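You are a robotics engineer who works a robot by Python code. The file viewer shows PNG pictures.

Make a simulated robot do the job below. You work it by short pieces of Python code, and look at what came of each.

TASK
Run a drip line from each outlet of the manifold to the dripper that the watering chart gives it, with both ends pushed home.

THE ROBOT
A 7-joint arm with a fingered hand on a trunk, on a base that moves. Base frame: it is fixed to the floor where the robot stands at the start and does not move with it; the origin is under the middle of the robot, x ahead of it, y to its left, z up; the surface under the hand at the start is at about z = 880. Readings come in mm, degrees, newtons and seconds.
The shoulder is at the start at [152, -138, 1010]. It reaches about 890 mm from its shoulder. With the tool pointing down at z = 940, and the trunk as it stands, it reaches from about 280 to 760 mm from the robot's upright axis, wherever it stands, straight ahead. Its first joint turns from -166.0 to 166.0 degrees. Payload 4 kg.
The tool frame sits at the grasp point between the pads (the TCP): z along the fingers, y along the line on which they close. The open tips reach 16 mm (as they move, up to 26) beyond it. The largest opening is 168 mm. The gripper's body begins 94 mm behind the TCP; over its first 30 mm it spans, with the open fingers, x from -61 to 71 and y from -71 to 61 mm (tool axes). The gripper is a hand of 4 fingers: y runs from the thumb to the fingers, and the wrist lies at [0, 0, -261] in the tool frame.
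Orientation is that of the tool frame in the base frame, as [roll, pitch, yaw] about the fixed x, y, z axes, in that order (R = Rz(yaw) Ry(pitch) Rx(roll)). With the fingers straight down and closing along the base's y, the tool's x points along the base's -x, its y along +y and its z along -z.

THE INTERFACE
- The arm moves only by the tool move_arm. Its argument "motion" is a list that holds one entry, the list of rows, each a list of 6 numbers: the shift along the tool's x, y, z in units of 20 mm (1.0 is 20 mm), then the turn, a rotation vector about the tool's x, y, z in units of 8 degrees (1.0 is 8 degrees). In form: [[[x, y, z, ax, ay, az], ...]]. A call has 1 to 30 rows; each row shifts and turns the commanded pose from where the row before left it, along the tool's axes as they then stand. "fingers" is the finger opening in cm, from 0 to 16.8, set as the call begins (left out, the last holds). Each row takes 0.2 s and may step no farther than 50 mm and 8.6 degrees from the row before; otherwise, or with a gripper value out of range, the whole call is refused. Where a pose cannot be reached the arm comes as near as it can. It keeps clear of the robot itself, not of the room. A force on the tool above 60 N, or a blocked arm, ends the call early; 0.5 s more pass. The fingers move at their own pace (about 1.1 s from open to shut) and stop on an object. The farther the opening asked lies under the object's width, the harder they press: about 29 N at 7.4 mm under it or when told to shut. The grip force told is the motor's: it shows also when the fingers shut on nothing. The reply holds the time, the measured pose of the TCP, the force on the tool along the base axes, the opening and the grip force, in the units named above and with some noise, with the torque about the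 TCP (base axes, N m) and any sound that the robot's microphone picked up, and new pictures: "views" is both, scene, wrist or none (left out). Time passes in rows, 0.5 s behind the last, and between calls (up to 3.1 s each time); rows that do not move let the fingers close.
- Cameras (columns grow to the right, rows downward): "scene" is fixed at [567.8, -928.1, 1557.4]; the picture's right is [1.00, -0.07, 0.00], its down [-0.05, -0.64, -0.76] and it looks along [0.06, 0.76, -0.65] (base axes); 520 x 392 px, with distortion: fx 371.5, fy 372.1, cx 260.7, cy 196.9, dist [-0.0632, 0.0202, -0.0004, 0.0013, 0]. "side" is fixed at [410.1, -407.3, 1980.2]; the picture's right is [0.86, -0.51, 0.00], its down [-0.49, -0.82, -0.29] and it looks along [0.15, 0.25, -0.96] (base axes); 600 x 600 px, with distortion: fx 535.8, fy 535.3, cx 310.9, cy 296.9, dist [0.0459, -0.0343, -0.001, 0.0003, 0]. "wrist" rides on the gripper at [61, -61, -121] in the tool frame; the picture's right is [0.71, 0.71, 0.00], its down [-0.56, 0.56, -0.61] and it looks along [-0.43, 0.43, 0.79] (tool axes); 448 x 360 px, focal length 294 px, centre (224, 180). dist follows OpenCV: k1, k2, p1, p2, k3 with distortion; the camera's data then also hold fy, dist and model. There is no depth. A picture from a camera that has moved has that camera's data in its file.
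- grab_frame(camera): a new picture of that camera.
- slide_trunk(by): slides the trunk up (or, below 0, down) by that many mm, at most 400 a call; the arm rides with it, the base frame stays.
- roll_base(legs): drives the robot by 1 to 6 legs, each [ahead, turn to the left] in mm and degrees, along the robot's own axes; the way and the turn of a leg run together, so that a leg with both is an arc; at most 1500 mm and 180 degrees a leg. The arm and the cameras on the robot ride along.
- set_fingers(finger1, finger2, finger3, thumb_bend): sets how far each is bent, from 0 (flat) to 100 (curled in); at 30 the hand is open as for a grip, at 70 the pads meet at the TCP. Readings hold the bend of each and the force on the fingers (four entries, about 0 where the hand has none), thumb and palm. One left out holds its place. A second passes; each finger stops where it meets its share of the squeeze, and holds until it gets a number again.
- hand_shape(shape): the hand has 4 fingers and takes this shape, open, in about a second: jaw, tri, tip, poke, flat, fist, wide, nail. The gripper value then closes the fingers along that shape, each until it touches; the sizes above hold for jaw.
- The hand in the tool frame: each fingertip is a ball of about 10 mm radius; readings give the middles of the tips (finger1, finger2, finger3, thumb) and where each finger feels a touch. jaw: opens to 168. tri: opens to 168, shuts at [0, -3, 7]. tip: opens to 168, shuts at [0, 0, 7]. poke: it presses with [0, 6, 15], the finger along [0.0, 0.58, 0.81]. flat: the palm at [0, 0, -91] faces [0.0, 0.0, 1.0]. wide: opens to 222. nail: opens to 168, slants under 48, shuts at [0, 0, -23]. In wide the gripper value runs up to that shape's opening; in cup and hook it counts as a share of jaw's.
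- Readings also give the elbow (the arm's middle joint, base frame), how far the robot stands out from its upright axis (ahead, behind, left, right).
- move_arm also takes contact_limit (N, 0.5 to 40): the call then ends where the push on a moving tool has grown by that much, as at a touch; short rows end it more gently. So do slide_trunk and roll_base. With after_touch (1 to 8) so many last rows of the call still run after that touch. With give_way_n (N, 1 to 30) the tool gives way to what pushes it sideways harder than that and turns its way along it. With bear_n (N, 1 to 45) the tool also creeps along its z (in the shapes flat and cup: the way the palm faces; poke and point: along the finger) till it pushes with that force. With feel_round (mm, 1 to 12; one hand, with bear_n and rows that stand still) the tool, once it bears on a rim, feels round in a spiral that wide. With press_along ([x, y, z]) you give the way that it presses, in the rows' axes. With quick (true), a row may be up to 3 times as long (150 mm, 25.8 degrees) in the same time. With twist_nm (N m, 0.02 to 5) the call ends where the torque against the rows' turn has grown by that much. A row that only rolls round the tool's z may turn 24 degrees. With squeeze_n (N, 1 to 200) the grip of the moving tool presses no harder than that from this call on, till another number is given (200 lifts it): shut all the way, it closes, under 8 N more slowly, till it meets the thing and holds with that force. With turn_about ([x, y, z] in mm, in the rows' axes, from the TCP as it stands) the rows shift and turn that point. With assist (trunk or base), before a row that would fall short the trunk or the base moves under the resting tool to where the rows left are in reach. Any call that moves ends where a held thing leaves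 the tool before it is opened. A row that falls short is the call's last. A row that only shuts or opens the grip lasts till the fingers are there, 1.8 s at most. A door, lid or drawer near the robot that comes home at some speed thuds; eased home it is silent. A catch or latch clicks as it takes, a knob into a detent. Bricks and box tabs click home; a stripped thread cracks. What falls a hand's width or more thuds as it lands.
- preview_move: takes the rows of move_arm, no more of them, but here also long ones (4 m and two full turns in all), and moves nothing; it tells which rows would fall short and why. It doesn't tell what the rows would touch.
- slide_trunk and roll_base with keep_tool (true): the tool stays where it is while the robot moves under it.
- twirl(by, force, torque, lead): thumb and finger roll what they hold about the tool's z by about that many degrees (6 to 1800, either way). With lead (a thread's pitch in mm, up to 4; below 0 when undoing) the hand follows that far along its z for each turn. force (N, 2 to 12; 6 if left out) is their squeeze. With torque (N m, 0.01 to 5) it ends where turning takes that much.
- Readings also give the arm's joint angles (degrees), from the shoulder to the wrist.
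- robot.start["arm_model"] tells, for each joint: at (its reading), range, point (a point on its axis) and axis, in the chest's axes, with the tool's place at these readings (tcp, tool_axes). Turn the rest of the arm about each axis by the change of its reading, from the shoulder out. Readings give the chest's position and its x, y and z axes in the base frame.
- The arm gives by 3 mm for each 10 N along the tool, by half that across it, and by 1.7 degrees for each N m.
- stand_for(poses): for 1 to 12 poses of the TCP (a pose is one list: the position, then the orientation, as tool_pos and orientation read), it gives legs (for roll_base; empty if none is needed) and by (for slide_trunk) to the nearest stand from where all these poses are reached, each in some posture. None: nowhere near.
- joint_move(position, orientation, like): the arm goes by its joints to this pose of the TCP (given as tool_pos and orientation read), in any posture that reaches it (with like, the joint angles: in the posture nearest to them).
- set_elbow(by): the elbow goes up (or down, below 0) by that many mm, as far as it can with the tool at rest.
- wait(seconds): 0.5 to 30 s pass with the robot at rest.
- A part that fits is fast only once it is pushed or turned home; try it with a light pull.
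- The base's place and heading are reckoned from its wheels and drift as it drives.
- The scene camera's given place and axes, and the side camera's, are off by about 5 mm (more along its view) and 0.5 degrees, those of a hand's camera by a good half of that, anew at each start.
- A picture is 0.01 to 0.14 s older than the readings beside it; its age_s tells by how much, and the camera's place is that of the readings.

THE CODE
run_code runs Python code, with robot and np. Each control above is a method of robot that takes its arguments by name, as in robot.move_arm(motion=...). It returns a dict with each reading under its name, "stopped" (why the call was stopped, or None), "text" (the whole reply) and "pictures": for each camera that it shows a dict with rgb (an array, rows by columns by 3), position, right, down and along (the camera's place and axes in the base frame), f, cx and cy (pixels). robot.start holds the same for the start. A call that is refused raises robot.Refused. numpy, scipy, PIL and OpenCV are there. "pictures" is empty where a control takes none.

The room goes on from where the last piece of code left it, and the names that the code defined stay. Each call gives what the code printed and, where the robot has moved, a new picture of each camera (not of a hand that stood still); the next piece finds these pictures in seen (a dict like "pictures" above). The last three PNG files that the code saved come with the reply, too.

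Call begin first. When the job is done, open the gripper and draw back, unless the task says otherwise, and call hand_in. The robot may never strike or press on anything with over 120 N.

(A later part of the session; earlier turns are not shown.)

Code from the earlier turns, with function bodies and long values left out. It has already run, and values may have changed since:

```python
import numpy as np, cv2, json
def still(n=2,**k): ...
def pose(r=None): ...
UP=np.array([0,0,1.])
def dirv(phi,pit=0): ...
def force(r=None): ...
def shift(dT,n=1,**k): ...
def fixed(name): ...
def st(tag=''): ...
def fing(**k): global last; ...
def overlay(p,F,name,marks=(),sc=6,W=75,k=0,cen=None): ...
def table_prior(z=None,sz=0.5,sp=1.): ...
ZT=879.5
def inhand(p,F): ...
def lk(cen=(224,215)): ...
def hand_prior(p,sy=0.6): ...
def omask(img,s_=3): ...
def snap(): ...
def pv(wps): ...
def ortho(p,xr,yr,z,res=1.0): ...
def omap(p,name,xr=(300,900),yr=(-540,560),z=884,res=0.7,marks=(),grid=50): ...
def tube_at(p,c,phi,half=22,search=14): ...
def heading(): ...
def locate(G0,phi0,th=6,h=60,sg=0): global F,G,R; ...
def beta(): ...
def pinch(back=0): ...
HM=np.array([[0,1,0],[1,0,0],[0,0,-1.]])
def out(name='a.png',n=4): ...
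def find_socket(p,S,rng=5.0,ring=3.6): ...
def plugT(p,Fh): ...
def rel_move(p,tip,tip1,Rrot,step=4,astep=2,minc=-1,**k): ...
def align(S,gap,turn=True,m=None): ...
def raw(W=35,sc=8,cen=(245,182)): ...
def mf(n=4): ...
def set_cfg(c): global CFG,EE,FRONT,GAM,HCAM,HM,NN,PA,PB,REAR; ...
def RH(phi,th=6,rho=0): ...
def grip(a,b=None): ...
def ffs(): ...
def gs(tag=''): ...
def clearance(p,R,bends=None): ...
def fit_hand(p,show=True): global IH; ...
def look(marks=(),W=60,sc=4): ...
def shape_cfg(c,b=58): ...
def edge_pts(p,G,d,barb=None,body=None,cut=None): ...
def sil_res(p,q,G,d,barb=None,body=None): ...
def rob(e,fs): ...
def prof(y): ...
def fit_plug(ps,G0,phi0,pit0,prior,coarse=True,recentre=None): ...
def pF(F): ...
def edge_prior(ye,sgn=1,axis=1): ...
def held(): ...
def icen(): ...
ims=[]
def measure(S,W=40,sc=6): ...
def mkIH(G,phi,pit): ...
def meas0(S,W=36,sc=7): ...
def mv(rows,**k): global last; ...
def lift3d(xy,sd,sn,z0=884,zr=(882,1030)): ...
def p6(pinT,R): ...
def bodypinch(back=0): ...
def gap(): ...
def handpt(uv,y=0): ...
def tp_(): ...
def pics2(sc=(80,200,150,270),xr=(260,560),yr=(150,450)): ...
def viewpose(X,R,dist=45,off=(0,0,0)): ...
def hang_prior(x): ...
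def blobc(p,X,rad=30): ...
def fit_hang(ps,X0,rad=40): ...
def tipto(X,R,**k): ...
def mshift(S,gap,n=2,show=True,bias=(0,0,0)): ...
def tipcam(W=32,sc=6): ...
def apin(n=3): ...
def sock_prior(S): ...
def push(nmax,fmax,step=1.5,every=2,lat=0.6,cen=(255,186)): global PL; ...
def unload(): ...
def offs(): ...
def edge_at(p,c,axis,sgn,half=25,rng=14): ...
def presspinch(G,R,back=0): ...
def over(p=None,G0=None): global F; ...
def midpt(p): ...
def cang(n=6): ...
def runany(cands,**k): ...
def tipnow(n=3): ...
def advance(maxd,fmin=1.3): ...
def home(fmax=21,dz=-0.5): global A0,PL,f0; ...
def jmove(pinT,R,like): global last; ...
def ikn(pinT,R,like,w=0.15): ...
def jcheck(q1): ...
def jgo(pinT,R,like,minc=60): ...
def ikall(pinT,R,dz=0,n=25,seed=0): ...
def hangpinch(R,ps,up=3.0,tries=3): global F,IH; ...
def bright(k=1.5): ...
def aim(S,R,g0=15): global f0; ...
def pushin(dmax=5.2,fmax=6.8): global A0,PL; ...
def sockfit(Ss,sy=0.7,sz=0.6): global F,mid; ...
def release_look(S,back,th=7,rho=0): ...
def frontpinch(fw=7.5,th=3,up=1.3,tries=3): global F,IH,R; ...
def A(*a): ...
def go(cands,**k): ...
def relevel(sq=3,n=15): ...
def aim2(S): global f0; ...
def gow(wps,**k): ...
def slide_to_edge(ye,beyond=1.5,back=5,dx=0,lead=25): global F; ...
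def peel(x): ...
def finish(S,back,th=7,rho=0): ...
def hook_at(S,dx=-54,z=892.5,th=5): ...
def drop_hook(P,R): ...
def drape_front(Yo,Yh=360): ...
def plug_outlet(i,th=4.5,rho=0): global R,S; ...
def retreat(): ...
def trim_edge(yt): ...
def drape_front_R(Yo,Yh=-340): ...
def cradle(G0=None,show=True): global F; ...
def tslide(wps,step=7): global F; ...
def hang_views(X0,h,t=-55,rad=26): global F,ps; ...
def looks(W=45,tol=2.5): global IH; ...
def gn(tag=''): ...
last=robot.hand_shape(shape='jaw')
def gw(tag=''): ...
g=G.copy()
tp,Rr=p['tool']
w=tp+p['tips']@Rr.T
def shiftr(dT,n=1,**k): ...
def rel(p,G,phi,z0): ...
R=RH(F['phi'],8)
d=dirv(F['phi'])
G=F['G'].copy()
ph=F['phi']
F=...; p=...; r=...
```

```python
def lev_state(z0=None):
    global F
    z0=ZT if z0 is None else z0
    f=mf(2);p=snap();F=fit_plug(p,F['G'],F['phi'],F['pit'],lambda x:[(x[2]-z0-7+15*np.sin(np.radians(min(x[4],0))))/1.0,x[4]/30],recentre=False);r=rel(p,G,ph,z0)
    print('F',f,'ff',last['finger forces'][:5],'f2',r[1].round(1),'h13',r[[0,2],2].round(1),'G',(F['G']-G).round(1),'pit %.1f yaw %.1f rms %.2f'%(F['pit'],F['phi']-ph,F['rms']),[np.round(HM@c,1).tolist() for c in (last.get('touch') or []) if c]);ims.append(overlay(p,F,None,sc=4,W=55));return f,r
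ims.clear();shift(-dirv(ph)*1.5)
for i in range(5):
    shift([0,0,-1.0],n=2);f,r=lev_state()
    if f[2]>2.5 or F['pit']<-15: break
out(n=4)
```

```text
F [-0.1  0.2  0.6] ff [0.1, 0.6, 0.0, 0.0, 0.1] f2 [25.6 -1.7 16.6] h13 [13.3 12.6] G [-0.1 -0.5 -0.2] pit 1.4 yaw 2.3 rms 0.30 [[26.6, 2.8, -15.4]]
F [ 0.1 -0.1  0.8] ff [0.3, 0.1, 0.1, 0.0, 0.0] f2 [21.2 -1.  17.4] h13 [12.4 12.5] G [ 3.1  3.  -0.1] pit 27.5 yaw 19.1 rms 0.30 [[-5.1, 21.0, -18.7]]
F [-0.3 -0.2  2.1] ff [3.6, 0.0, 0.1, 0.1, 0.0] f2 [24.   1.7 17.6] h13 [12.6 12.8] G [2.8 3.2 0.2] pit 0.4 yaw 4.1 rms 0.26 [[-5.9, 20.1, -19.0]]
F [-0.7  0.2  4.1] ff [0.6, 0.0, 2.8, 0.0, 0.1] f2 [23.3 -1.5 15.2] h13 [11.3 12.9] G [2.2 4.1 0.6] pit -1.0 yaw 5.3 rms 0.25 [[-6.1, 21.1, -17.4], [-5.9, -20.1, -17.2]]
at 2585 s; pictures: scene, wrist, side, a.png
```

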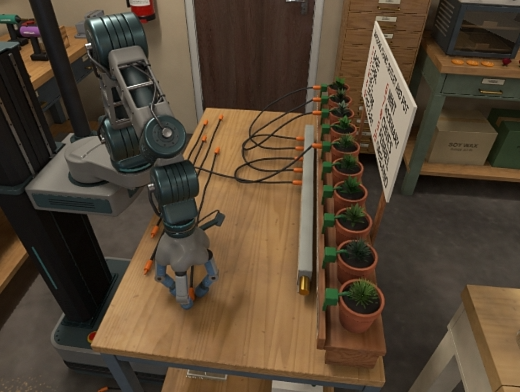

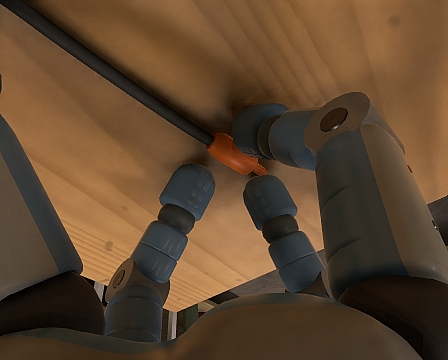

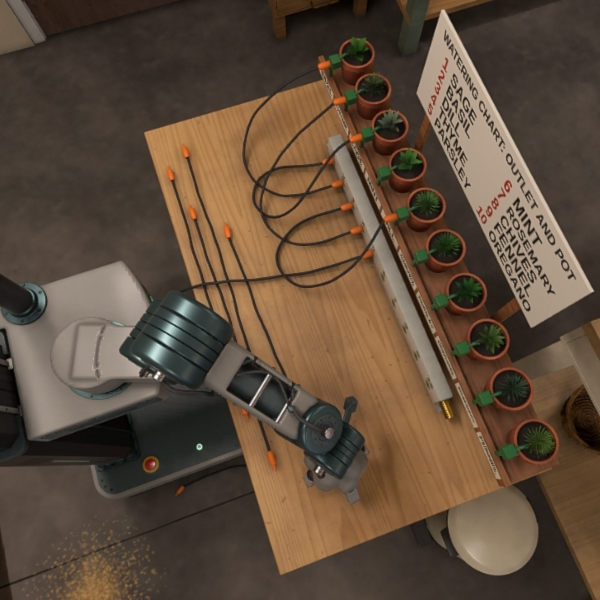

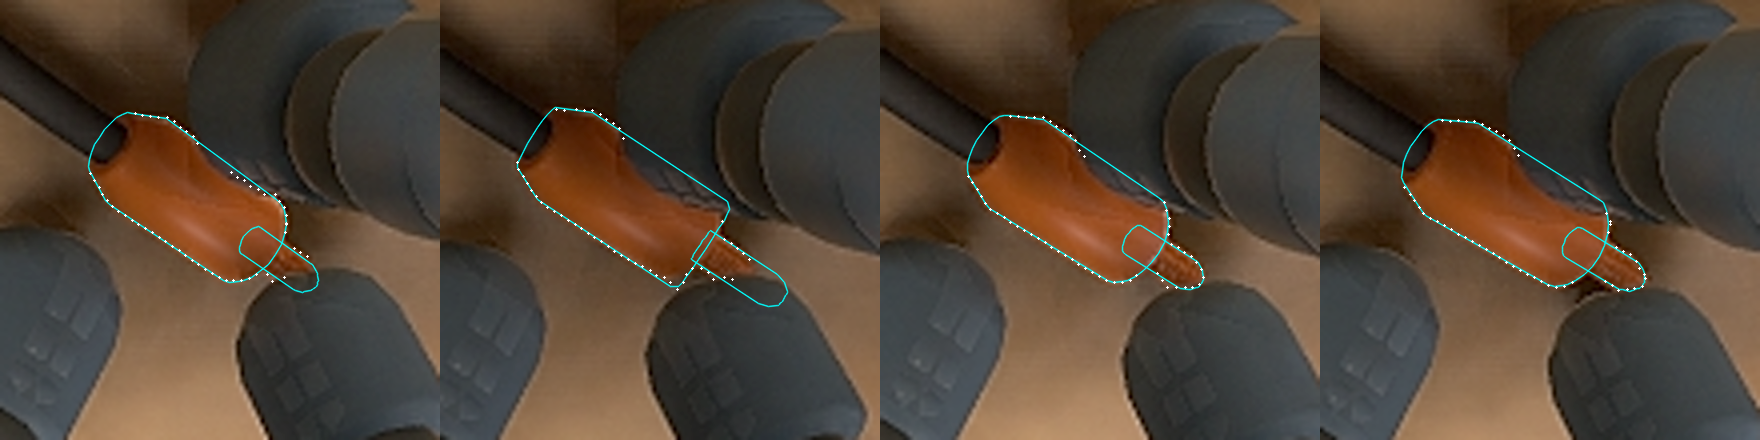

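```python
ims.clear();shiftr([0,0,12],n=4)
p=snap();F=fit_plug(p,G+[2,3,0],ph+3,0,table_prior(sz=1,sp=2));pF(F);G=F['G'].copy();ph=F['phi'];R=RH(ph,1);d=dirv(ph)
go([(G-d*5+[0,0,16],R)],step=6,minc=-20);grip(66)
rs=[]
for i in range(3):
    p=snap();F=fit_plug(p,G,ph,0,table_prior(sz=1,sp=2));rs.append(rel(p,F['G'],F['phi'],ZT))
r=np.mean(rs,0);print(r[:3].round(1));G=F['G'].copy();ph=F['phi']
shift(dirv(ph)*(24.5-r[1,0])+dirv(ph+90)*(1.5-r[1,1])+[0,0,20-r[1,2]],n=3)
for i in range(6):
    shift([0,0,-0.8],n=2);f,r=lev_state()
    if last['finger forces'][1]>0.25 or F['pit']<-5: break
out(n=3)
```

```text
STOPPED: stopped in row 3: the held thing left the tool; the commanded pose is now the measured one
G [ 531.4 -354.3  886.2] phi -76.7 pit -0.9 rms 0.20 n 93
[[ -5.3  17.3  24.9]
 [ 24.2  -0.6  23.8]
 [ -6.2 -19.2  23.2]]
F [ 0.2 -0.  -0.2] ff [0.1, 0.0, 0.0, 0.0, 0.0] f2 [24.7  1.4 19.5] h13 [20.6 19. ] G [-0.8  0.3  0.1] pit 3.4 yaw 1.7 rms 0.25 []
F [-0.1 -0.1  0.1] ff [0.0, 0.2, 0.0, 0.1, 0.1] f2 [24.4  2.4 18. ] h13 [19.1 17.4] G [0.2 1.1 0.1] pit 2.6 yaw 1.3 rms 0.23 []
F [-0.1 -0.2  0.5] ff [0.1, 0.1, 0.0, 0.0, 0.1] f2 [24.9  3.4 18.7] h13 [18.3 16.6] G [0.6 0.8 0.3] pit 0.5 yaw 0.1 rms 0.25 []
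F [ 0.  -0.   0.3] ff [0.1, 0.1, 0.0, 0.1, 0.0] f2 [24.3  2.3 16.5] h13 [16.  14.3] G [-0.3  3.4  2.2] pit -6.4 yaw -6.3 rms 0.20 []
at 2599 s; pictures: scene, wrist, side, a.png
```

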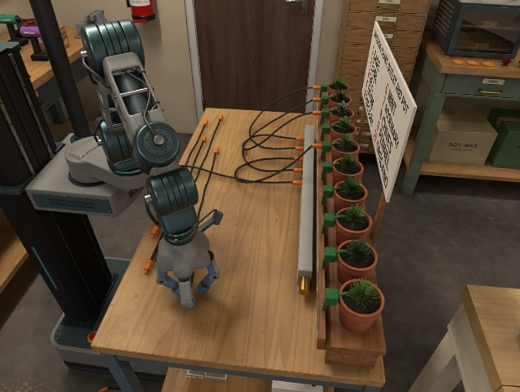

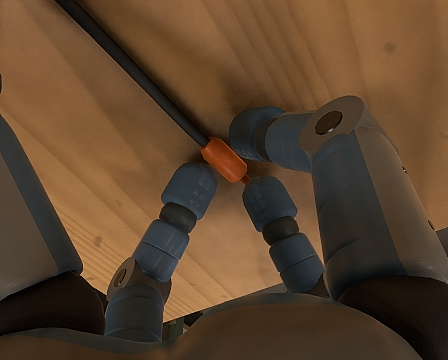

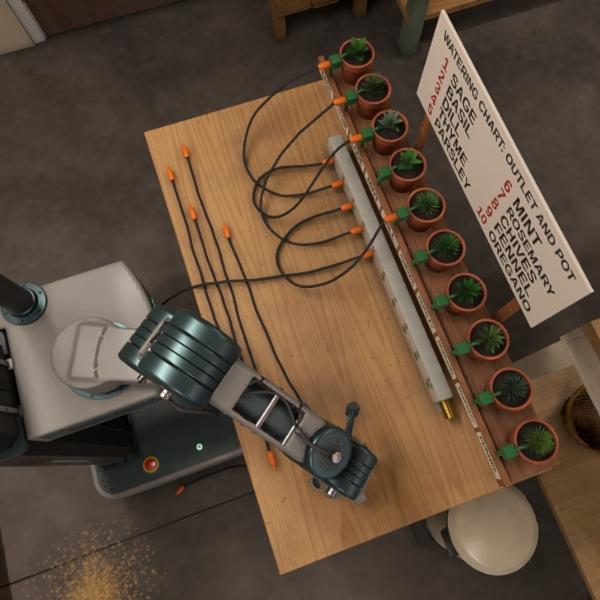

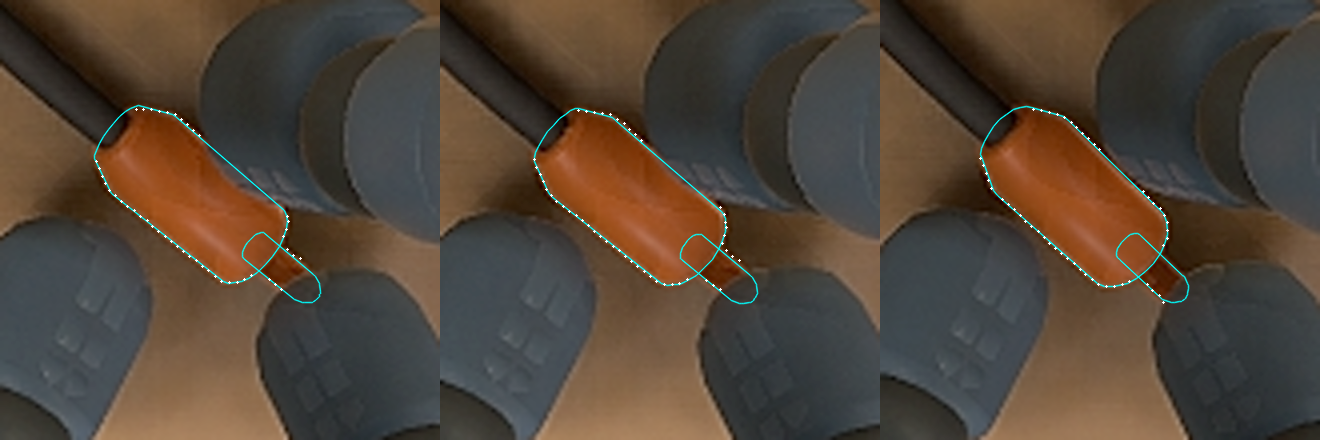

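```python
ims.clear()
for i in range(3):
    shift([0,0,-0.8],n=2);f,r=lev_state()
    if f[2]>2.5: break
sn=fixed('scene');ims.append(cv2.resize(sn['rgb'][270:320,165:215],(440,440),interpolation=cv2.INTER_CUBIC));out(n=4)
```

```text
F [-0.3 -0.2  0.3] ff [0.1, 0.1, 0.0, 0.0, 0.0] f2 [24.8  1.9 16.6] h13 [15.9 14.2] G [-0.4  3.2  2.2] pit -6.8 yaw -6.0 rms 0.22 []
F [ 0.1 -0.3 -0. ] ff [0.0, 0.3, 0.1, 0.0, 0.1] f2 [23.7  3.4 14.9] h13 [15.2 13.5] G [0.1 4.  2.7] pit -8.0 yaw -7.3 rms 0.23 []
F [ 0.1 -0.3  0.4] ff [0.0, 0.7, 0.0, 0.0, 0.0] f2 [24.3  3.3 13.7] h13 [15.4 13.8] G [-0.7  3.5  2.3] pit -5.6 yaw -7.8 rms 0.24 [[27.2, -4.3, -13.3]]
at 2605 s; pictures: scene, wrist, side, a.png
```

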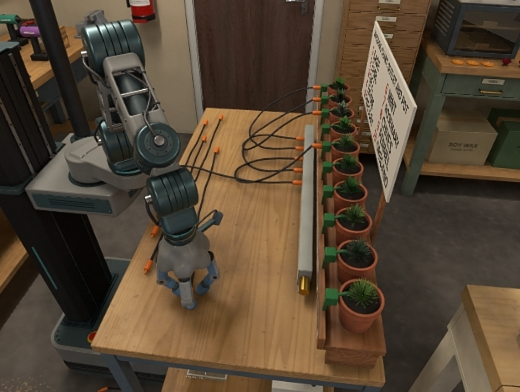

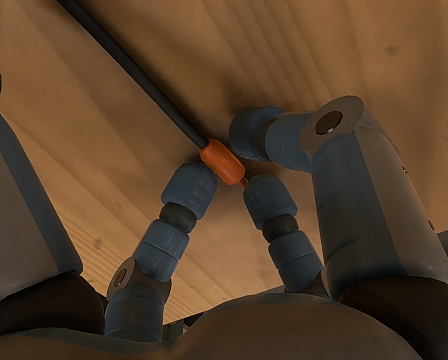

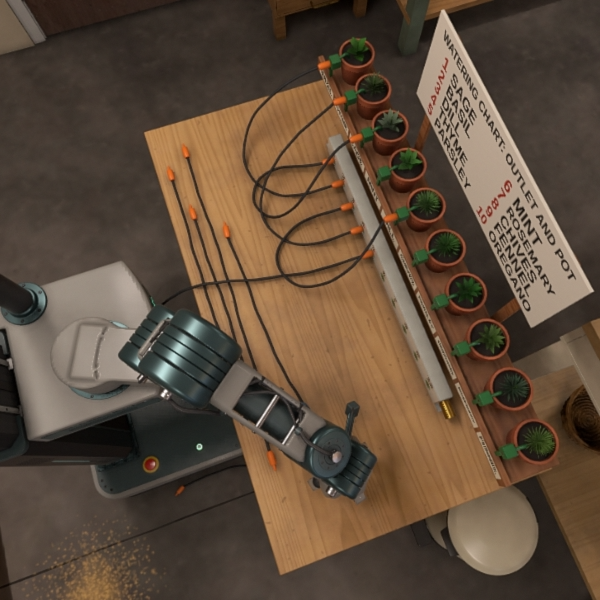

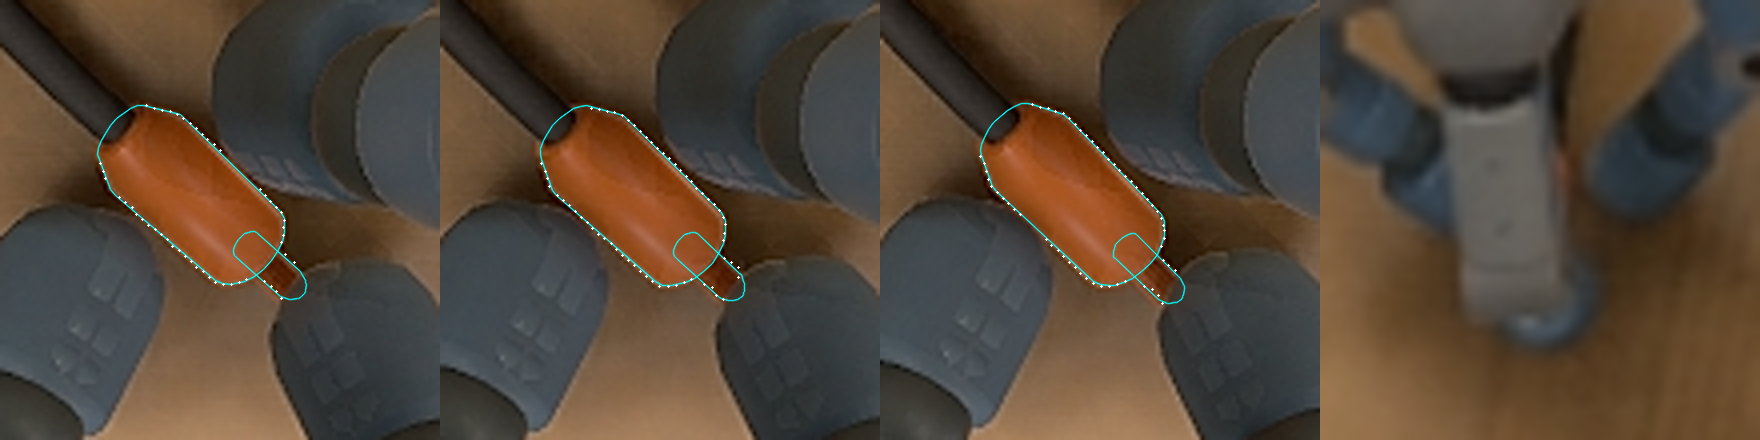

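```python
ims.clear();shiftr([0,0,12],n=4);grip(65)
p=snap();F=fit_plug(p,G,ph-5,0,table_prior(sz=1,sp=2));pF(F);G=F['G'].copy();ph=F['phi'];R=RH(ph,10);d=dirv(ph)
go([(G-d*4+[0,0,16],R)],step=6,minc=-20);grip(66)
rs=[]
for i in range(2):
    p=snap();F=fit_plug(p,G,ph,0,table_prior(sz=1,sp=2));rs.append(rel(p,F['G'],F['phi'],ZT))
r=np.mean(rs,0);print(r.round(1));G=F['G'].copy();ph=F['phi'];m=(r[0]+r[2])/2
shift(dirv(ph)*(-5.5-m[0])-dirv(ph+90)*m[1]+[0,0,14-m[2]],n=3);lev_state()
still(1,squeeze_n=3);grip(67);gw();grip(68);gw();lev_state();out(n=2)
```

```text
G [ 530.  -352.6  886.7] phi -82.5 pit 0.2 rms 0.23 n 120
[[  -4.5   18.    22.9]
 [  26.2    0.6   26.9]
 [  -3.6  -17.8   22.8]
 [-131.7   -0.8   22.6]]
F [-0.3 -0.3  0. ] ff [0.1, 0.0, 0.0, 0.0, 0.0] f2 [23.8  1.6 19.3] h13 [15.2 15.3] G [1.4 2.  0.7] pit -0.3 yaw 1.0 rms 0.27 []
 F [-0.  -0.2  0.3] b [67.0, 67.0] ff [0.1, 0.0] tip z [895.2 894.2] gap 31.9 touch []
 F [ 0.1 -0.5  0. ] b [68.0, 68.0] ff [0.0, 0.0] tip z [895.6 894.7] gap 27.8 touch []
F [ 0.  -0.3  0.2] ff [0.0, 0.1, 0.0, 0.0, 0.1] f2 [23.8  1.7 19.3] h13 [16.4 15.5] G [0.6 1.9 0.1] pit 0.2 yaw 2.0 rms 0.32 []
at 2615 s; pictures: scene, wrist, side, a.png
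```

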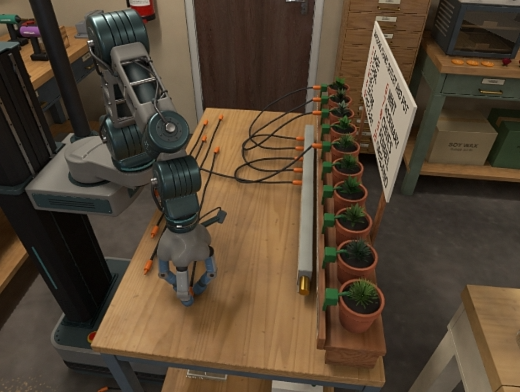

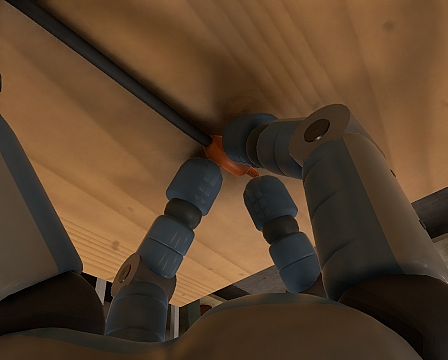

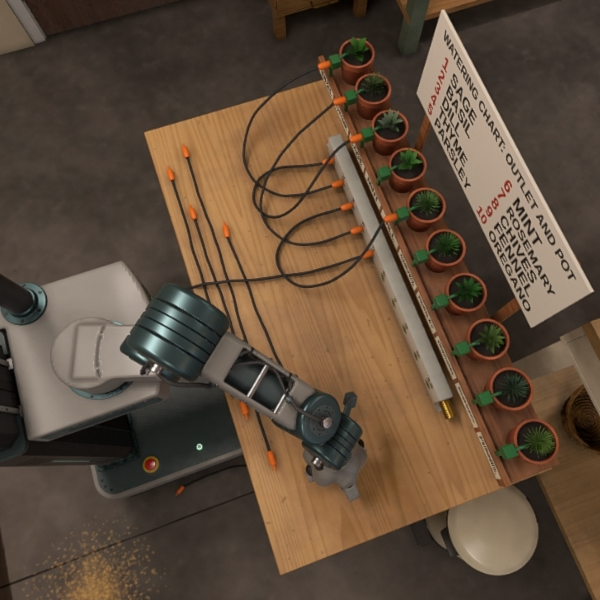

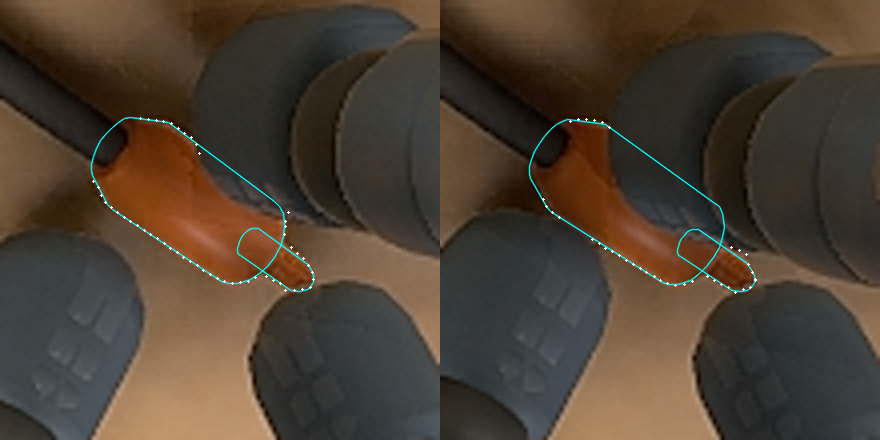

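```python
ims.clear()
for i in range(4):
    shift([0,0,-0.8],n=2);f,r=lev_state()
    if max(ffs())>0.5 or last['finger forces'][1]>0.25: break
grip(66.5);f,r=lev_state()
def nod(deg):
    "pitch the hand about the line through the two pinch tips; deg>0 lowers finger 2"
    tp,Rr=pose();ax=Rr.T@np.cross(UP,Rr@HM.T@A(1,0,0));ax/=np.linalg.norm(ax);v=ax*deg/8
    return mv([[0,0,0,float(v[0]),float(v[1]),float(v[2])]],turn_about=[0,0,7])
for i in range(5):
    nod(1.6);f,r=lev_state()
    if f[2]>2.5: break
out(n=4)
```

```text
F [ 0.4 -0.4  1.5] ff [0.2, 0.0, 0.1, 0.1, 0.0] f2 [25.   1.1 16.8] h13 [14.1 13.2] G [1.6 2.4 1.1] pit -3.8 yaw -0.5 rms 0.29 []
F [ 0.3 -0.5  2. ] ff [0.1, 0.1, 0.6, 0.0, 0.0] f2 [24.3 -1.4 18.2] h13 [15.5 14.6] G [-1.8  1.5  0.8] pit -1.9 yaw 0.2 rms 0.36 [[-0.8, -5.8, -11.3]]
F [ 0.7 -0.8  1.5] ff [0.0, 0.1, 0.2, 0.0, 0.0] f2 [24.2 -1.3 18. ] h13 [14.1 14.4] G [-2.   1.1  0.1] pit 4.0 yaw 3.4 rms 0.27 []
F [ 0.3 -0.1  0.5] ff [0.1, 0.4, 0.0, 0.0, 0.1] f2 [25.7 -0.2 16.7] h13 [12.2 12.4] G [-0.5  0.1 -0. ] pit 2.2 yaw 3.2 rms 0.26 [[26.3, 0.3, -14.8]]
F [-0.6 -0.2  1.1] ff [0.0, 0.8, 0.0, 0.0, 0.1] f2 [25.1 -0.1 15.8] h13 [12.4 12.7] G [-0.5  1.6  0.9] pit -2.1 yaw 2.0 rms 0.24 [[27.0, -0.7, -14.2]]
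F [-0.1 -0.2  0.7] ff [0.1, 0.9, 0.0, 0.0, 0.1] f2 [24.4 -0.8 15.9] h13 [12.9 13.2] G [-0.9  1.8  1.6] pit -5.1 yaw 2.1 rms 0.24 [[25.3, 0.1, -14.3]]
F [-0.1  0.   0.9] ff [0.0, 1.0, 0.1, 0.0, 0.1] f2 [25.3 -0.5 14.8] h13 [13.4 13.6] G [-0.1  2.2  2.1] pit -6.8 yaw 2.3 rms 0.25 [[26.4, -0.4, -13.5]]
F [ 0.2 -0.4  1.1] ff [0.0, 1.1, 0.0, 0.0, 0.0] f2 [25.5 -1.1 13. ] h13 [12.4 12.6] G [-0.1  2.9  2.9] pit -11.3 yaw 1.3 rms 0.24 [[26.0, -0.1, -13.9]]
at 2632 s; pictures: scene, wrist, side, a.png
```

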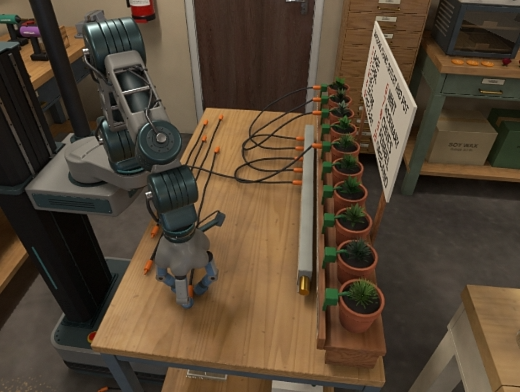

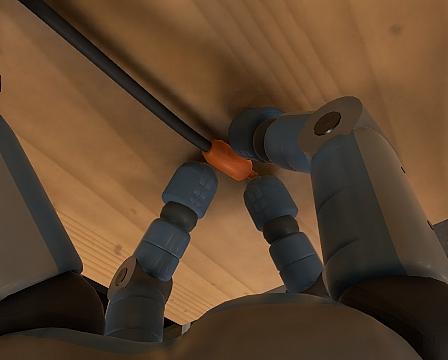

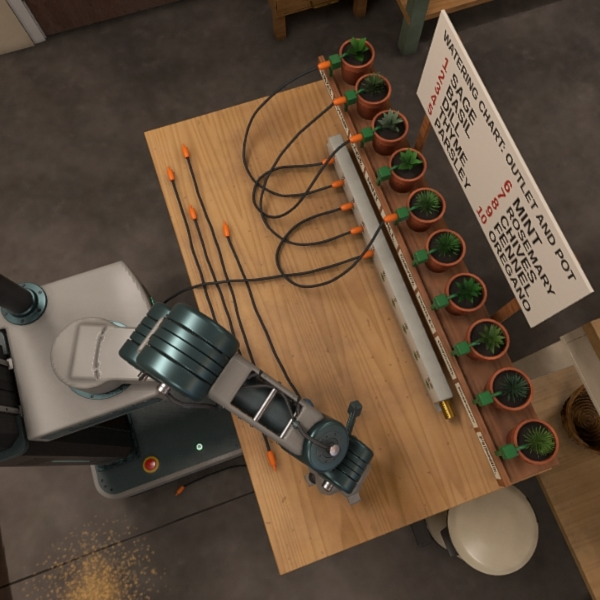

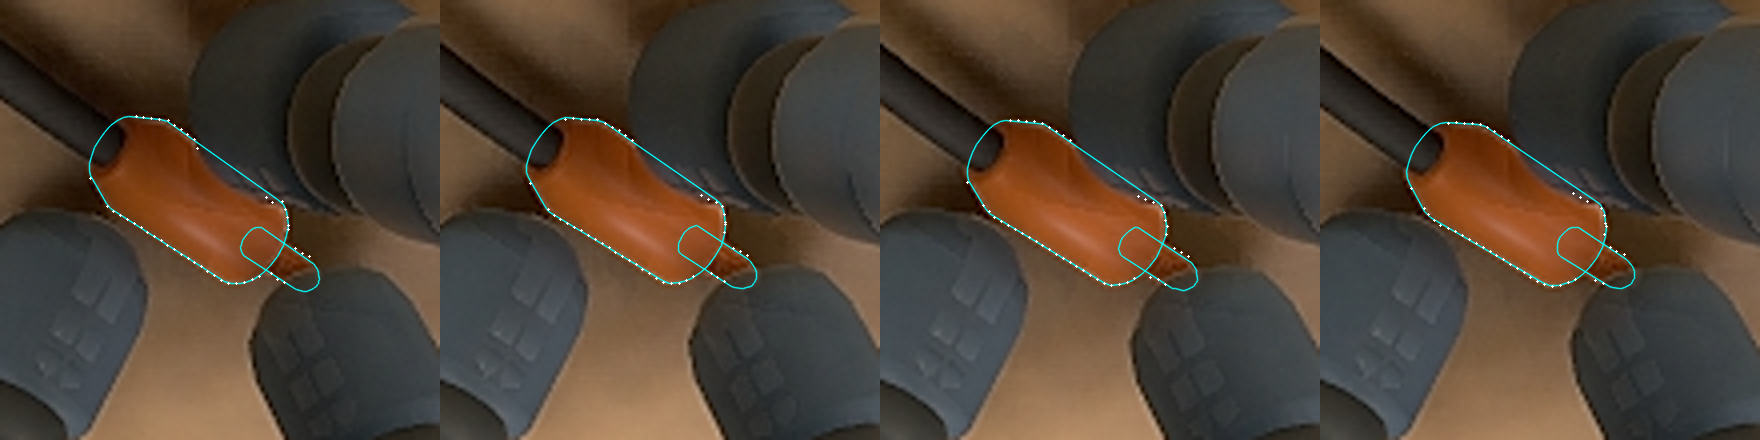

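```python
ims.clear();shift([0,0,-0.7],n=2);f,r=lev_state()
still(1,squeeze_n=200);grip(68);grip(100);gw('shut');print(cang(4))
shiftr([0,0,10],n=4);gw('lift');IH=mkIH([5,0,-6],0,-14);look()
fing(finger2=45);gw('f2 open');shiftr([0,0,90],n=9);gw('high');look()
for i in range(3): robot.wait(seconds=10);still(1);print(cang(3));gw(i)
look();out(n=4)
```

```text
F [ 0.  -0.   0.9] ff [0.1, 0.9, 0.0, 0.0, 0.0] f2 [25.5 -0.4 13.7] h13 [13.  13.2] G [-0.2  3.2  3.4] pit -11.2 yaw 2.1 rms 0.25 [[26.1, -0.4, -14.0]]
shut F [ 0.1 -0.4  0.6] b [68.0, 68.0] ff [7.8, 7.8] tip z [891.6 893. ] gap 26.8 touch [[-0.1, 7.0, -8.1], [26.1, 0.2, -14.1], [-0.4, -6.3, -7.6]]
[-1.2 -0.2]
lift F [-0.1 -0.1 -0.1] b [68.0, 68.0] ff [7.7, 7.7] tip z [900.4 901.8] gap 26.8 touch [[0.4, 7.3, -7.7], [26.4, 0.1, -13.5], [0.0, -6.1, -7.8]]
    hand: tip [ 27.9   0.  -16.9] yaw -0.5 pit -16.8 above tips -1.8 rms 0.24 n 61
f2 open F [ 0.3  0.  -0.2] b [68.0, 68.0] ff [7.6, 7.8] tip z [900.4 901.8] gap 26.8 touch [[0.5, 6.8, -8.6], [0.1, -6.4, -7.7]]
   >> heard: thud
STOPPED: stopped in row 9: the held thing left the tool; the commanded pose is now the measured one
high F [ 0.3  0.1 -0.6] b [71.0, 72.0] ff [0.0, 0.0] tip z [992.6 993.9] gap 14.6 touch []
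    hand: tip [ 15.2   0.7 -94.3] yaw 0.0 pit -80.5 above tips 0.1 rms 0.28 n 25
None
0 F [0.4 0.1 0.5] b [71.0, 72.0] ff [0.0, 0.0] tip z [992.6 993.9] gap 14.6 touch []
None
1 F [-0.1  0.2  0.2] b [71.0, 72.0] ff [0.1, 0.0] tip z [992.6 993.9] gap 14.6 touch []
None
2 F [0.  0.2 0.3] b [71.0, 72.0] ff [0.0, 0.1] tip z [992.6 993.9] gap 14.6 touch []
    hand: tip [  7.8   0.6 -95. ] yaw -0.0 pit -85.2 above tips -0.0 rms 0.32 n 20
at 2684 s; pictures: scene, wrist, side, a.png
```

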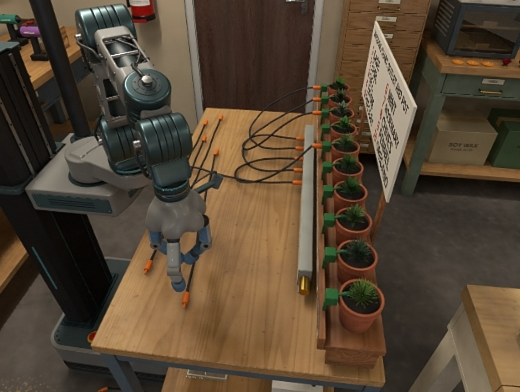

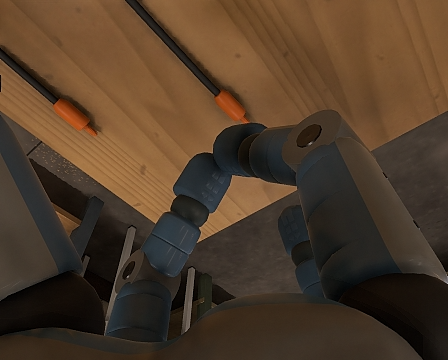

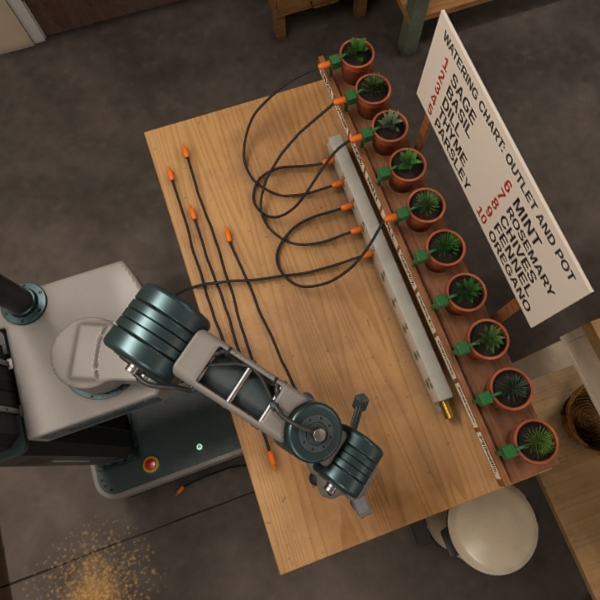

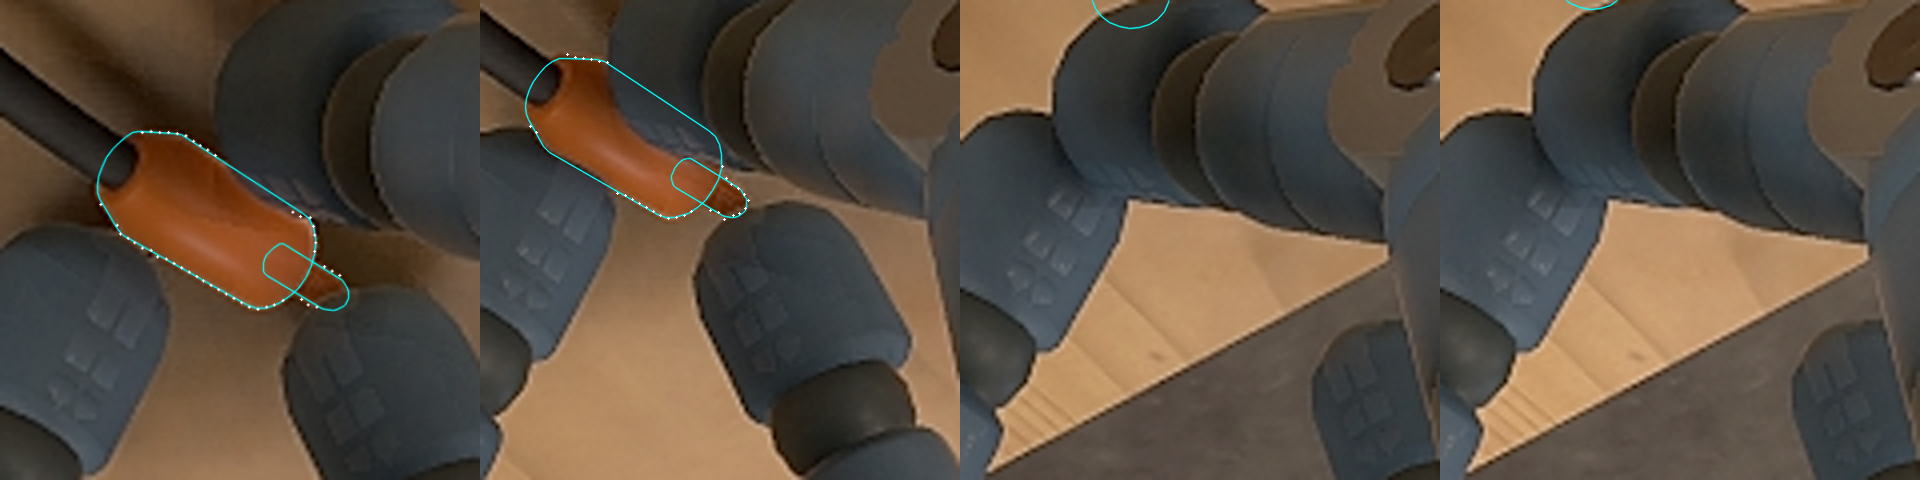

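```python
def lever_center(G0,ph0,z0):
    global G,ph,R,F
    still(1,squeeze_n=200);grip(65);fing(finger2=60);R=RH(ph0,10);G=A(G0[0],G0[1],z0+7)
    go([(G-dirv(ph0)*4+[0,0,45],R)],step=10,minc=-20)
    p=snap();F=fit_plug(p,G,ph0,0,table_prior(z=z0+7,sz=1.5,sp=2));pF(F);G=F['G'].copy();G[2]=z0+7;ph=F['phi'];R=RH(ph,10)
    if F['rms']>0.6: raise RuntimeError('fit')
    go([(G-dirv(ph)*4+[0,0,16],R)],step=6,minc=-20,contact_limit=3);grip(66);rs=[];phs=[]
    for i in range(3):
        p=snap();F=fit_plug(p,G,ph,0,table_prior(z=z0+7,sz=1,sp=2));rs.append(rel(p,F['G'],F['phi'],z0));phs.append(F['phi'])
    r=np.mean(rs,0);print(r.round(1),np.round(phs,1));G=F['G'].copy();ph=float(np.mean(phs));m=(r[0]+r[2])/2
    shift(dirv(ph)*(-5.5-m[0])-dirv(ph+90)*m[1]+[0,0,15.5-m[2]],n=3)
    still(1,squeeze_n=3);grip(67);grip(68)
    for i in range(6):
        shift([0,0,-0.7],n=2);f,r=lev_state(z0)
        if max(ffs())>0.4 or last['finger forces'][1]>0.25 or f[2]>1.2: break
    grip(66.5)
def lever_press(z0,n=5):
    for i in range(n):
        nod(1.6);f,r=lev_state(z0);tc=(last.get('touch') or [None]*4)[1]
        if tc and abs((HM@tc)[1])>2.5: print('barb off centre');return False
    for i in range(6):
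        if f[2]>1.8 or F['pit']<-17: break
        shift([0,0,-0.6],n=2);f,r=lev_state(z0)
    return True
def lever_pinch(z0,target=0.2,tries=4):
    for i in range(tries):
        still(1,squeeze_n=200);grip(68);grip(100);gw('shut');c=cang(6);print('   contact',c)
        if c is None: return False
        if abs(c[0]-target)<0.35: return True
        if i==tries-1: return False
        grip(66);nod(float(np.clip(-(c[0]-target)*1.9,-2.5,2.5)));lev_state(z0)
ims.clear();p=snap();F=fit_plug(p,A(530,-360,886.5),-80,0,table_prior(sz=1.5,sp=2));pF(F)
lever_center(F['G'],F['phi'],ZT)
if lever_press(ZT): print(lever_pinch(ZT))
raw(55,4,(235,165));out(n=4)
```

```text
G [ 524.7 -366.5  885.3] phi -85.7 pit -0.6 rms 0.37 n 90
G [ 524.2 -367.2  885.3] phi -84.0 pit -0.4 rms 0.21 n 81
[[  -1.7   18.3   22.9]
 [  29.7    1.7   28. ]
 [  -2.   -16.8   23.5]
 [-129.4   -1.8   23.2]] [-84.8 -85.  -85.1]
F [0.2 0.2 0.2] ff [0.0, 0.0, 0.0, 0.0, 0.1] f2 [24.7  1.  20.8] h13 [14.9 16. ] G [-0.5  1.7  0.3] pit -0.7 yaw 1.1 rms 0.32 []
F [ 0.2 -0.2  0.9] ff [0.1, 0.0, 0.2, 0.0, 0.0] f2 [24.5 -0.1 19.7] h13 [13.9 14.5] G [-0.8  2.4  0.9] pit -3.1 yaw -0.3 rms 0.30 []
F [-0.2 -0.4  1.3] ff [0.1, 0.1, 0.1, 0.0, 0.0] f2 [24.5  0.4 19.1] h13 [13.4 13.9] G [-0.5  2.1  1.5] pit -6.6 yaw -0.1 rms 0.33 []
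F [ 0.2 -0.1  0. ] ff [0.0, 0.1, 0.0, 0.0, 0.0] f2 [24.5  0.5 18.7] h13 [14.1 14.3] G [-1.1  1.5 -0.1] pit 4.7 yaw 3.5 rms 0.26 []
F [ 0.1 -0.   0.2] ff [0.1, 0.5, 0.0, 0.0, 0.1] f2 [22.   0.2 15.7] h13 [12.3 12.5] G [ 0.9  4.3 -0.4] pit 0.0 yaw 1.0 rms 0.22 [[26.6, -0.5, -14.9]]
F [-0.2 -0.3  0.8] ff [0.1, 1.0, 0.0, 0.1, 0.0] f2 [23.2  1.5 16.4] h13 [13.1 13.4] G [ 0.6  2.6 -0.3] pit 0.6 yaw 2.3 rms 0.25 [[26.7, -0.6, -13.5]]
F [ 0.2 -0.   0.6] ff [0.0, 1.0, 0.0, 0.0, 0.0] f2 [23.5  0.3 16.7] h13 [14.3 14.6] G [-1.   2.4  1.5] pit -4.9 yaw 2.2 rms 0.26 [[26.9, 0.8, -14.5]]
F [ 0.4 -0.4  0.9] ff [0.0, 1.0, 0.0, 0.0, 0.0] f2 [24.1 -0.4 16.3] h13 [14.8 15. ] G [-1.7  2.4  1.7] pit -5.8 yaw 2.2 rms 0.26 [[27.3, -0.5, -14.2]]
F [ 0.1 -0.3  0.8] ff [0.0, 1.0, 0.0, 0.0, 0.0] f2 [23.9  0.4 14.8] h13 [13.3 13.6] G [-0.3  3.7  2.9] pit -11.0 yaw 0.3 rms 0.25 [[26.1, -0.3, -13.6]]
F [ 0.5 -0.2  0.5] ff [0.0, 1.0, 0.1, 0.0, 0.0] f2 [25.3  0.2 13.6] h13 [12.1 12.4] G [-0.3  3.4  3.4] pit -12.8 yaw 0.2 rms 0.26 [[26.4, -0.6, -13.9]]
F [-0.4 -0.5  1.2] ff [0.2, 0.9, 0.4, 0.0, 0.0] f2 [25.4  1.1 11.6] h13 [10.1 10.6] G [1.5 5.4 4.1] pit -16.3 yaw -1.4 rms 0.24 [[25.9, 0.2, -13.8]]
F [-0.4 -0.4  1.1] ff [0.3, 0.9, 0.3, 0.0, 0.0] f2 [25.4  1.1 11.6] h13 [10.1 10.6] G [1.2 6.4 2.9] pit -12.4 yaw -1.3 rms 0.23 [[25.6, 0.0, -13.1], [-5.6, -18.7, -18.2]]
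F [ 0.1 -0.4  3. ] ff [0.8, 0.8, 1.2, 0.1, 0.0] f2 [25.5  1.1 11.5] h13 [11.2 10.5] G [1.1 6.8 2.4] pit -10.6 yaw -1.0 rms 0.21 [[-6.5, 18.1, -17.7], [23.3, -0.5, -12.9], [-6.4, -17.1, -16.8]]
STOPPED: stopped in row 1: the held thing left the tool; the commanded pose is now the measured one
shut F [ 0.1 -0.2  2.2] b [70.0, 67.0] ff [8.2, 8.2] tip z [891.1 891. ] gap 24.1 touch [[-0.3, 3.5, -8.2], [23.8, -2.3, -11.5], [-0.7, -9.0, -8.3]]
   contact [-1.  -0.2]
F [-0.1 -0.3  0.2] ff [0.0, 0.0, 0.0, 0.1, 0.1] f2 [25.3  0.7 12.2] h13 [12.6 11.5] G [-0.8  8.7  0.2] pit -1.2 yaw -1.3 rms 0.24 []
shut F [0.  0.  5.1] b [71.0, 72.0] ff [10.1, 10.0] tip z [897.2 897.5] gap 14.9 touch [[0.0, 3.5, -8.1], [-0.4, -3.2, -9.6]]
   contact [-5.1 -0.1]
F [-0.1 -0.6  2.6] ff [0.1, 2.5, 0.0, 0.1, 0.1] f2 [24.  -0.6 11.5] h13 [15.4 15.1] G [-0.9 10.2  0.2] pit -1.7 yaw 0.3 rms 0.22 [[31.4, 0.0, -16.6]]
shut F [ 0.3 -0.1  4.4] b [68.0, 69.0] ff [9.0, 8.1] tip z [892.5 892.7] gap 25.1 touch [[-0.1, 6.8, -9.8], [32.1, -1.2, -18.4], [-0.4, -6.4, -9.7]]
   contact [-3.4 -0.2]
F [ 0.2 -1.4  5.3] ff [0.0, 5.1, 0.1, 0.0, 0.0] f2 [23.6 -1.4 10.6] h13 [12.8 12.8] G [-1.9 10.7 -0.1] pit -1.6 yaw 0.1 rms 0.22 [[31.2, -0.8, -17.5]]
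shut F [ 0.1 -0.8  6.9] b [72.0, 71.0] ff [6.6, 7.7] tip z [897.6 896.5] gap 15.4 touch [[-0.3, 3.2, -10.1], [0.0, -4.3, -8.4]]
   contact [-5.7 -0.4]
False
at 2752 s; pictures: scene, wrist, side, a.png
```

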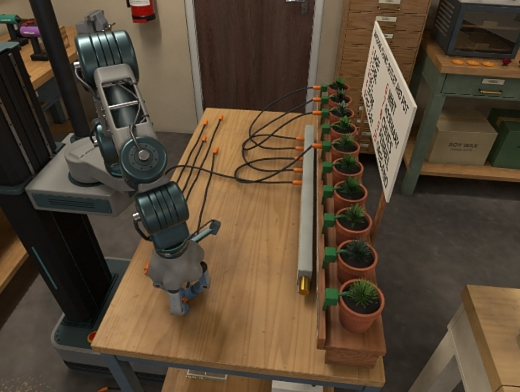

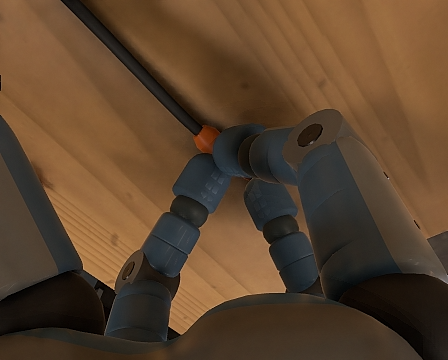

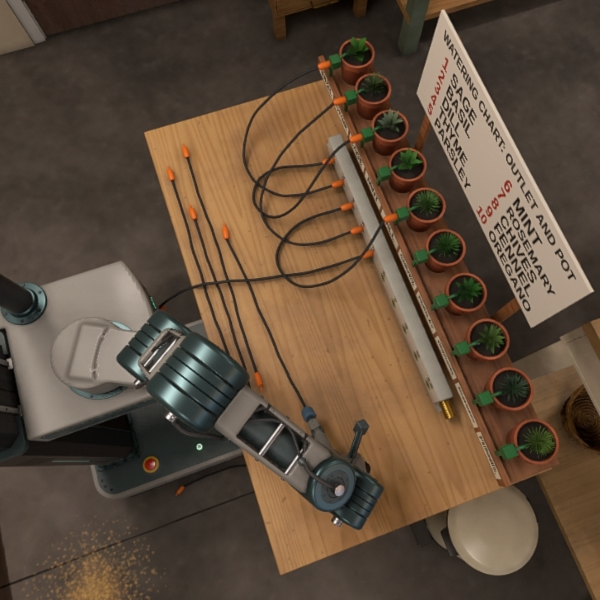

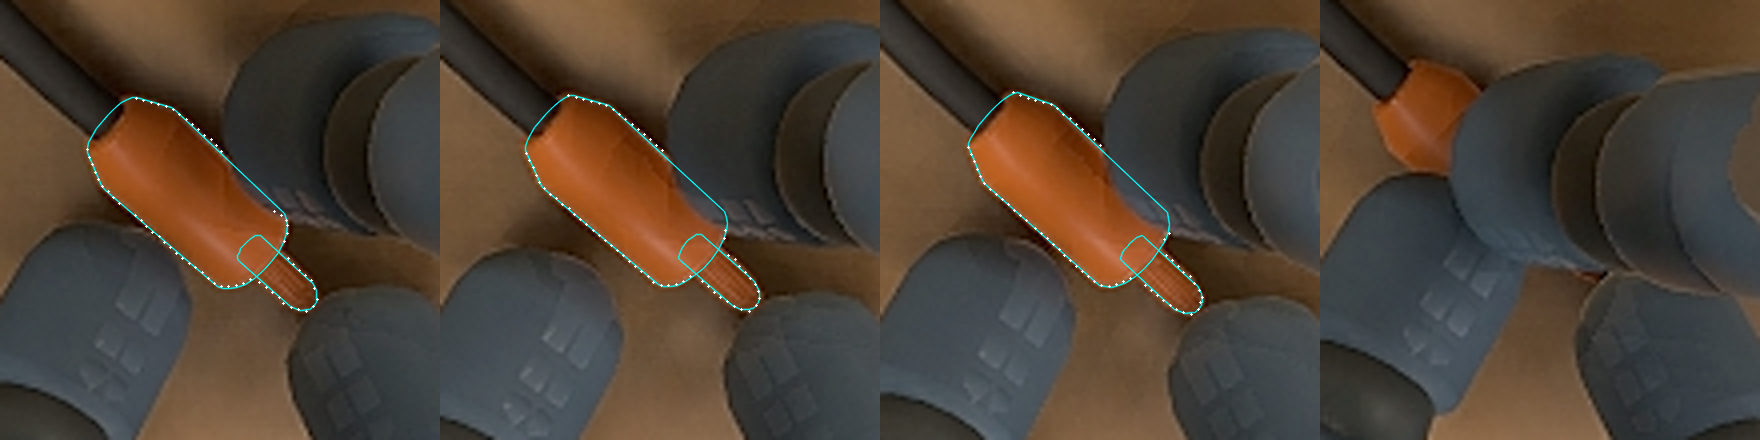

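```python
ims.clear();grip(65);fing(finger2=50);shiftr([0,0,30],n=6)
p=snap();F=fit_plug(p,F['G'],F['phi'],0,table_prior(sz=1,sp=2));pF(F);G=F['G'].copy();G[2]=ZT+7;ph=F['phi'];R=RH(ph,1)
fing(finger2=35)
go([(G-dirv(ph)*21+[0,0,16],R)],step=6,minc=-20,contact_limit=3);grip(66)
p=snap();F=fit_plug(p,G,ph,0,table_prior(sz=1,sp=2));r=rel(p,F['G'],F['phi'],ZT);print(r.round(1));ims.append(overlay(p,F,None,sc=3,W=70))
```

```text
G [ 523.1 -346.5  886.6] phi -99.8 pit -0.1 rms 0.49 n 77
[[ -26.1   24.5   22.3]
 [  49.2  -13.8   25.2]
 [ -35.4   -9.7   22.4]
 [-152.9   39.6   42.4]]
at 2761 s; pictures: scene, wrist, side
```

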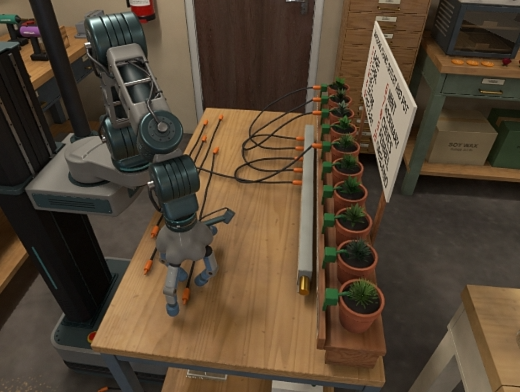

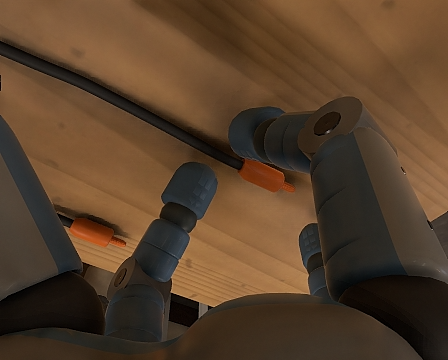

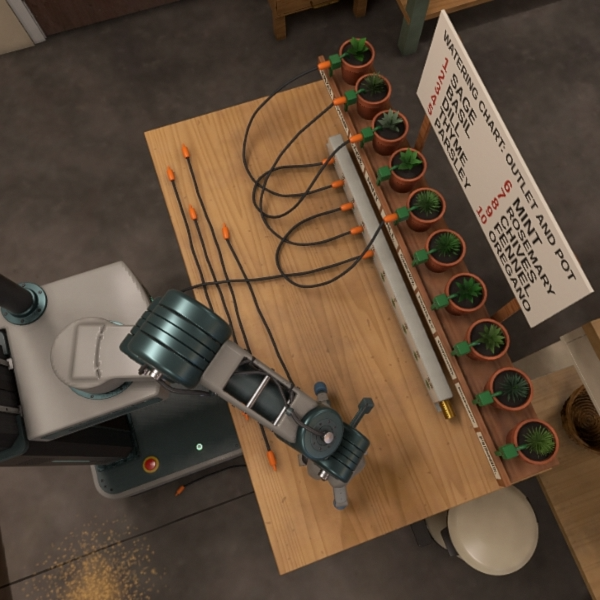

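```python
def tube_align(z0,back=21,th=1):
    global G,ph,R,F
    for k in range(2):
        G=F['G'].copy();G[2]=z0+7;ph=F['phi'];R=RH(ph,th)
        go([(G-dirv(ph)*back+[0,0,16],R)],step=6,astep=3,minc=-20,contact_limit=3)
        p=snap();F=fit_plug(p,G,ph,0,table_prior(z=z0+7,sz=1,sp=2));pF(F)
    ims.append(overlay(p,F,None,sc=3,W=70));G=F['G'].copy();ph=F['phi'];r=rel(p,G,ph,z0);m=(r[0]+r[2])/2;print(r.round(1))
    shift(dirv(ph)*(-back-m[0])-dirv(ph+90)*m[1]+[0,0,15-m[2]],n=3)
ims.clear();tube_align(ZT);grip(67)
shift([0,0,-6],n=8,contact_limit=1.2);gw('down');still(1,squeeze_n=200);grip(69);gw(69);grip(72);gw(72);grip(100);gw(100);raw(60,4,(235,165))
shiftr([0,0,12],n=4);gw('lift');raw(60,4,(235,165));out(n=3)
```

```text
G [ 523.1 -355.7  886.6] phi -84.8 pit -0.1 rms 0.22 n 99
G [ 522.6 -357.9  886.7] phi -84.7 pit 0.0 rms 0.23 n 102
[[ -21.5   18.    21.7]
 [  61.2    0.5   24.7]
 [ -21.5  -17.5   21.9]
 [-147.9   -0.5   41.6]]
down F [ 0.2 -0.4 -0.2] b [67.0, 67.0] ff [0.4, 0.1] tip z [890.8 890.8] gap 32.2 touch [[-6.1, 16.2, -17.7]]
69 F [0.4 0.1 1.5] b [69.0, 69.0] ff [0.0, 0.4] tip z [891.8 890.4] gap 22.5 touch []
72 F [0.2 0.3 0.3] b [70.0, 70.0] ff [0.1, 0.0] tip z [891.7 891.3] gap 21.5 touch []
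100 F [ 0.   0.3 -0. ] b [70.0, 70.0] ff [0.1, 0.0] tip z [891.7 891.5] gap 19.9 touch []
lift F [-0.4 -0.4 -1.1] b [70.0, 70.0] ff [0.2, 0.0] tip z [903.3 903.1] gap 19.9 touch []
at 2774 s; pictures: scene, wrist, side, a.png
```

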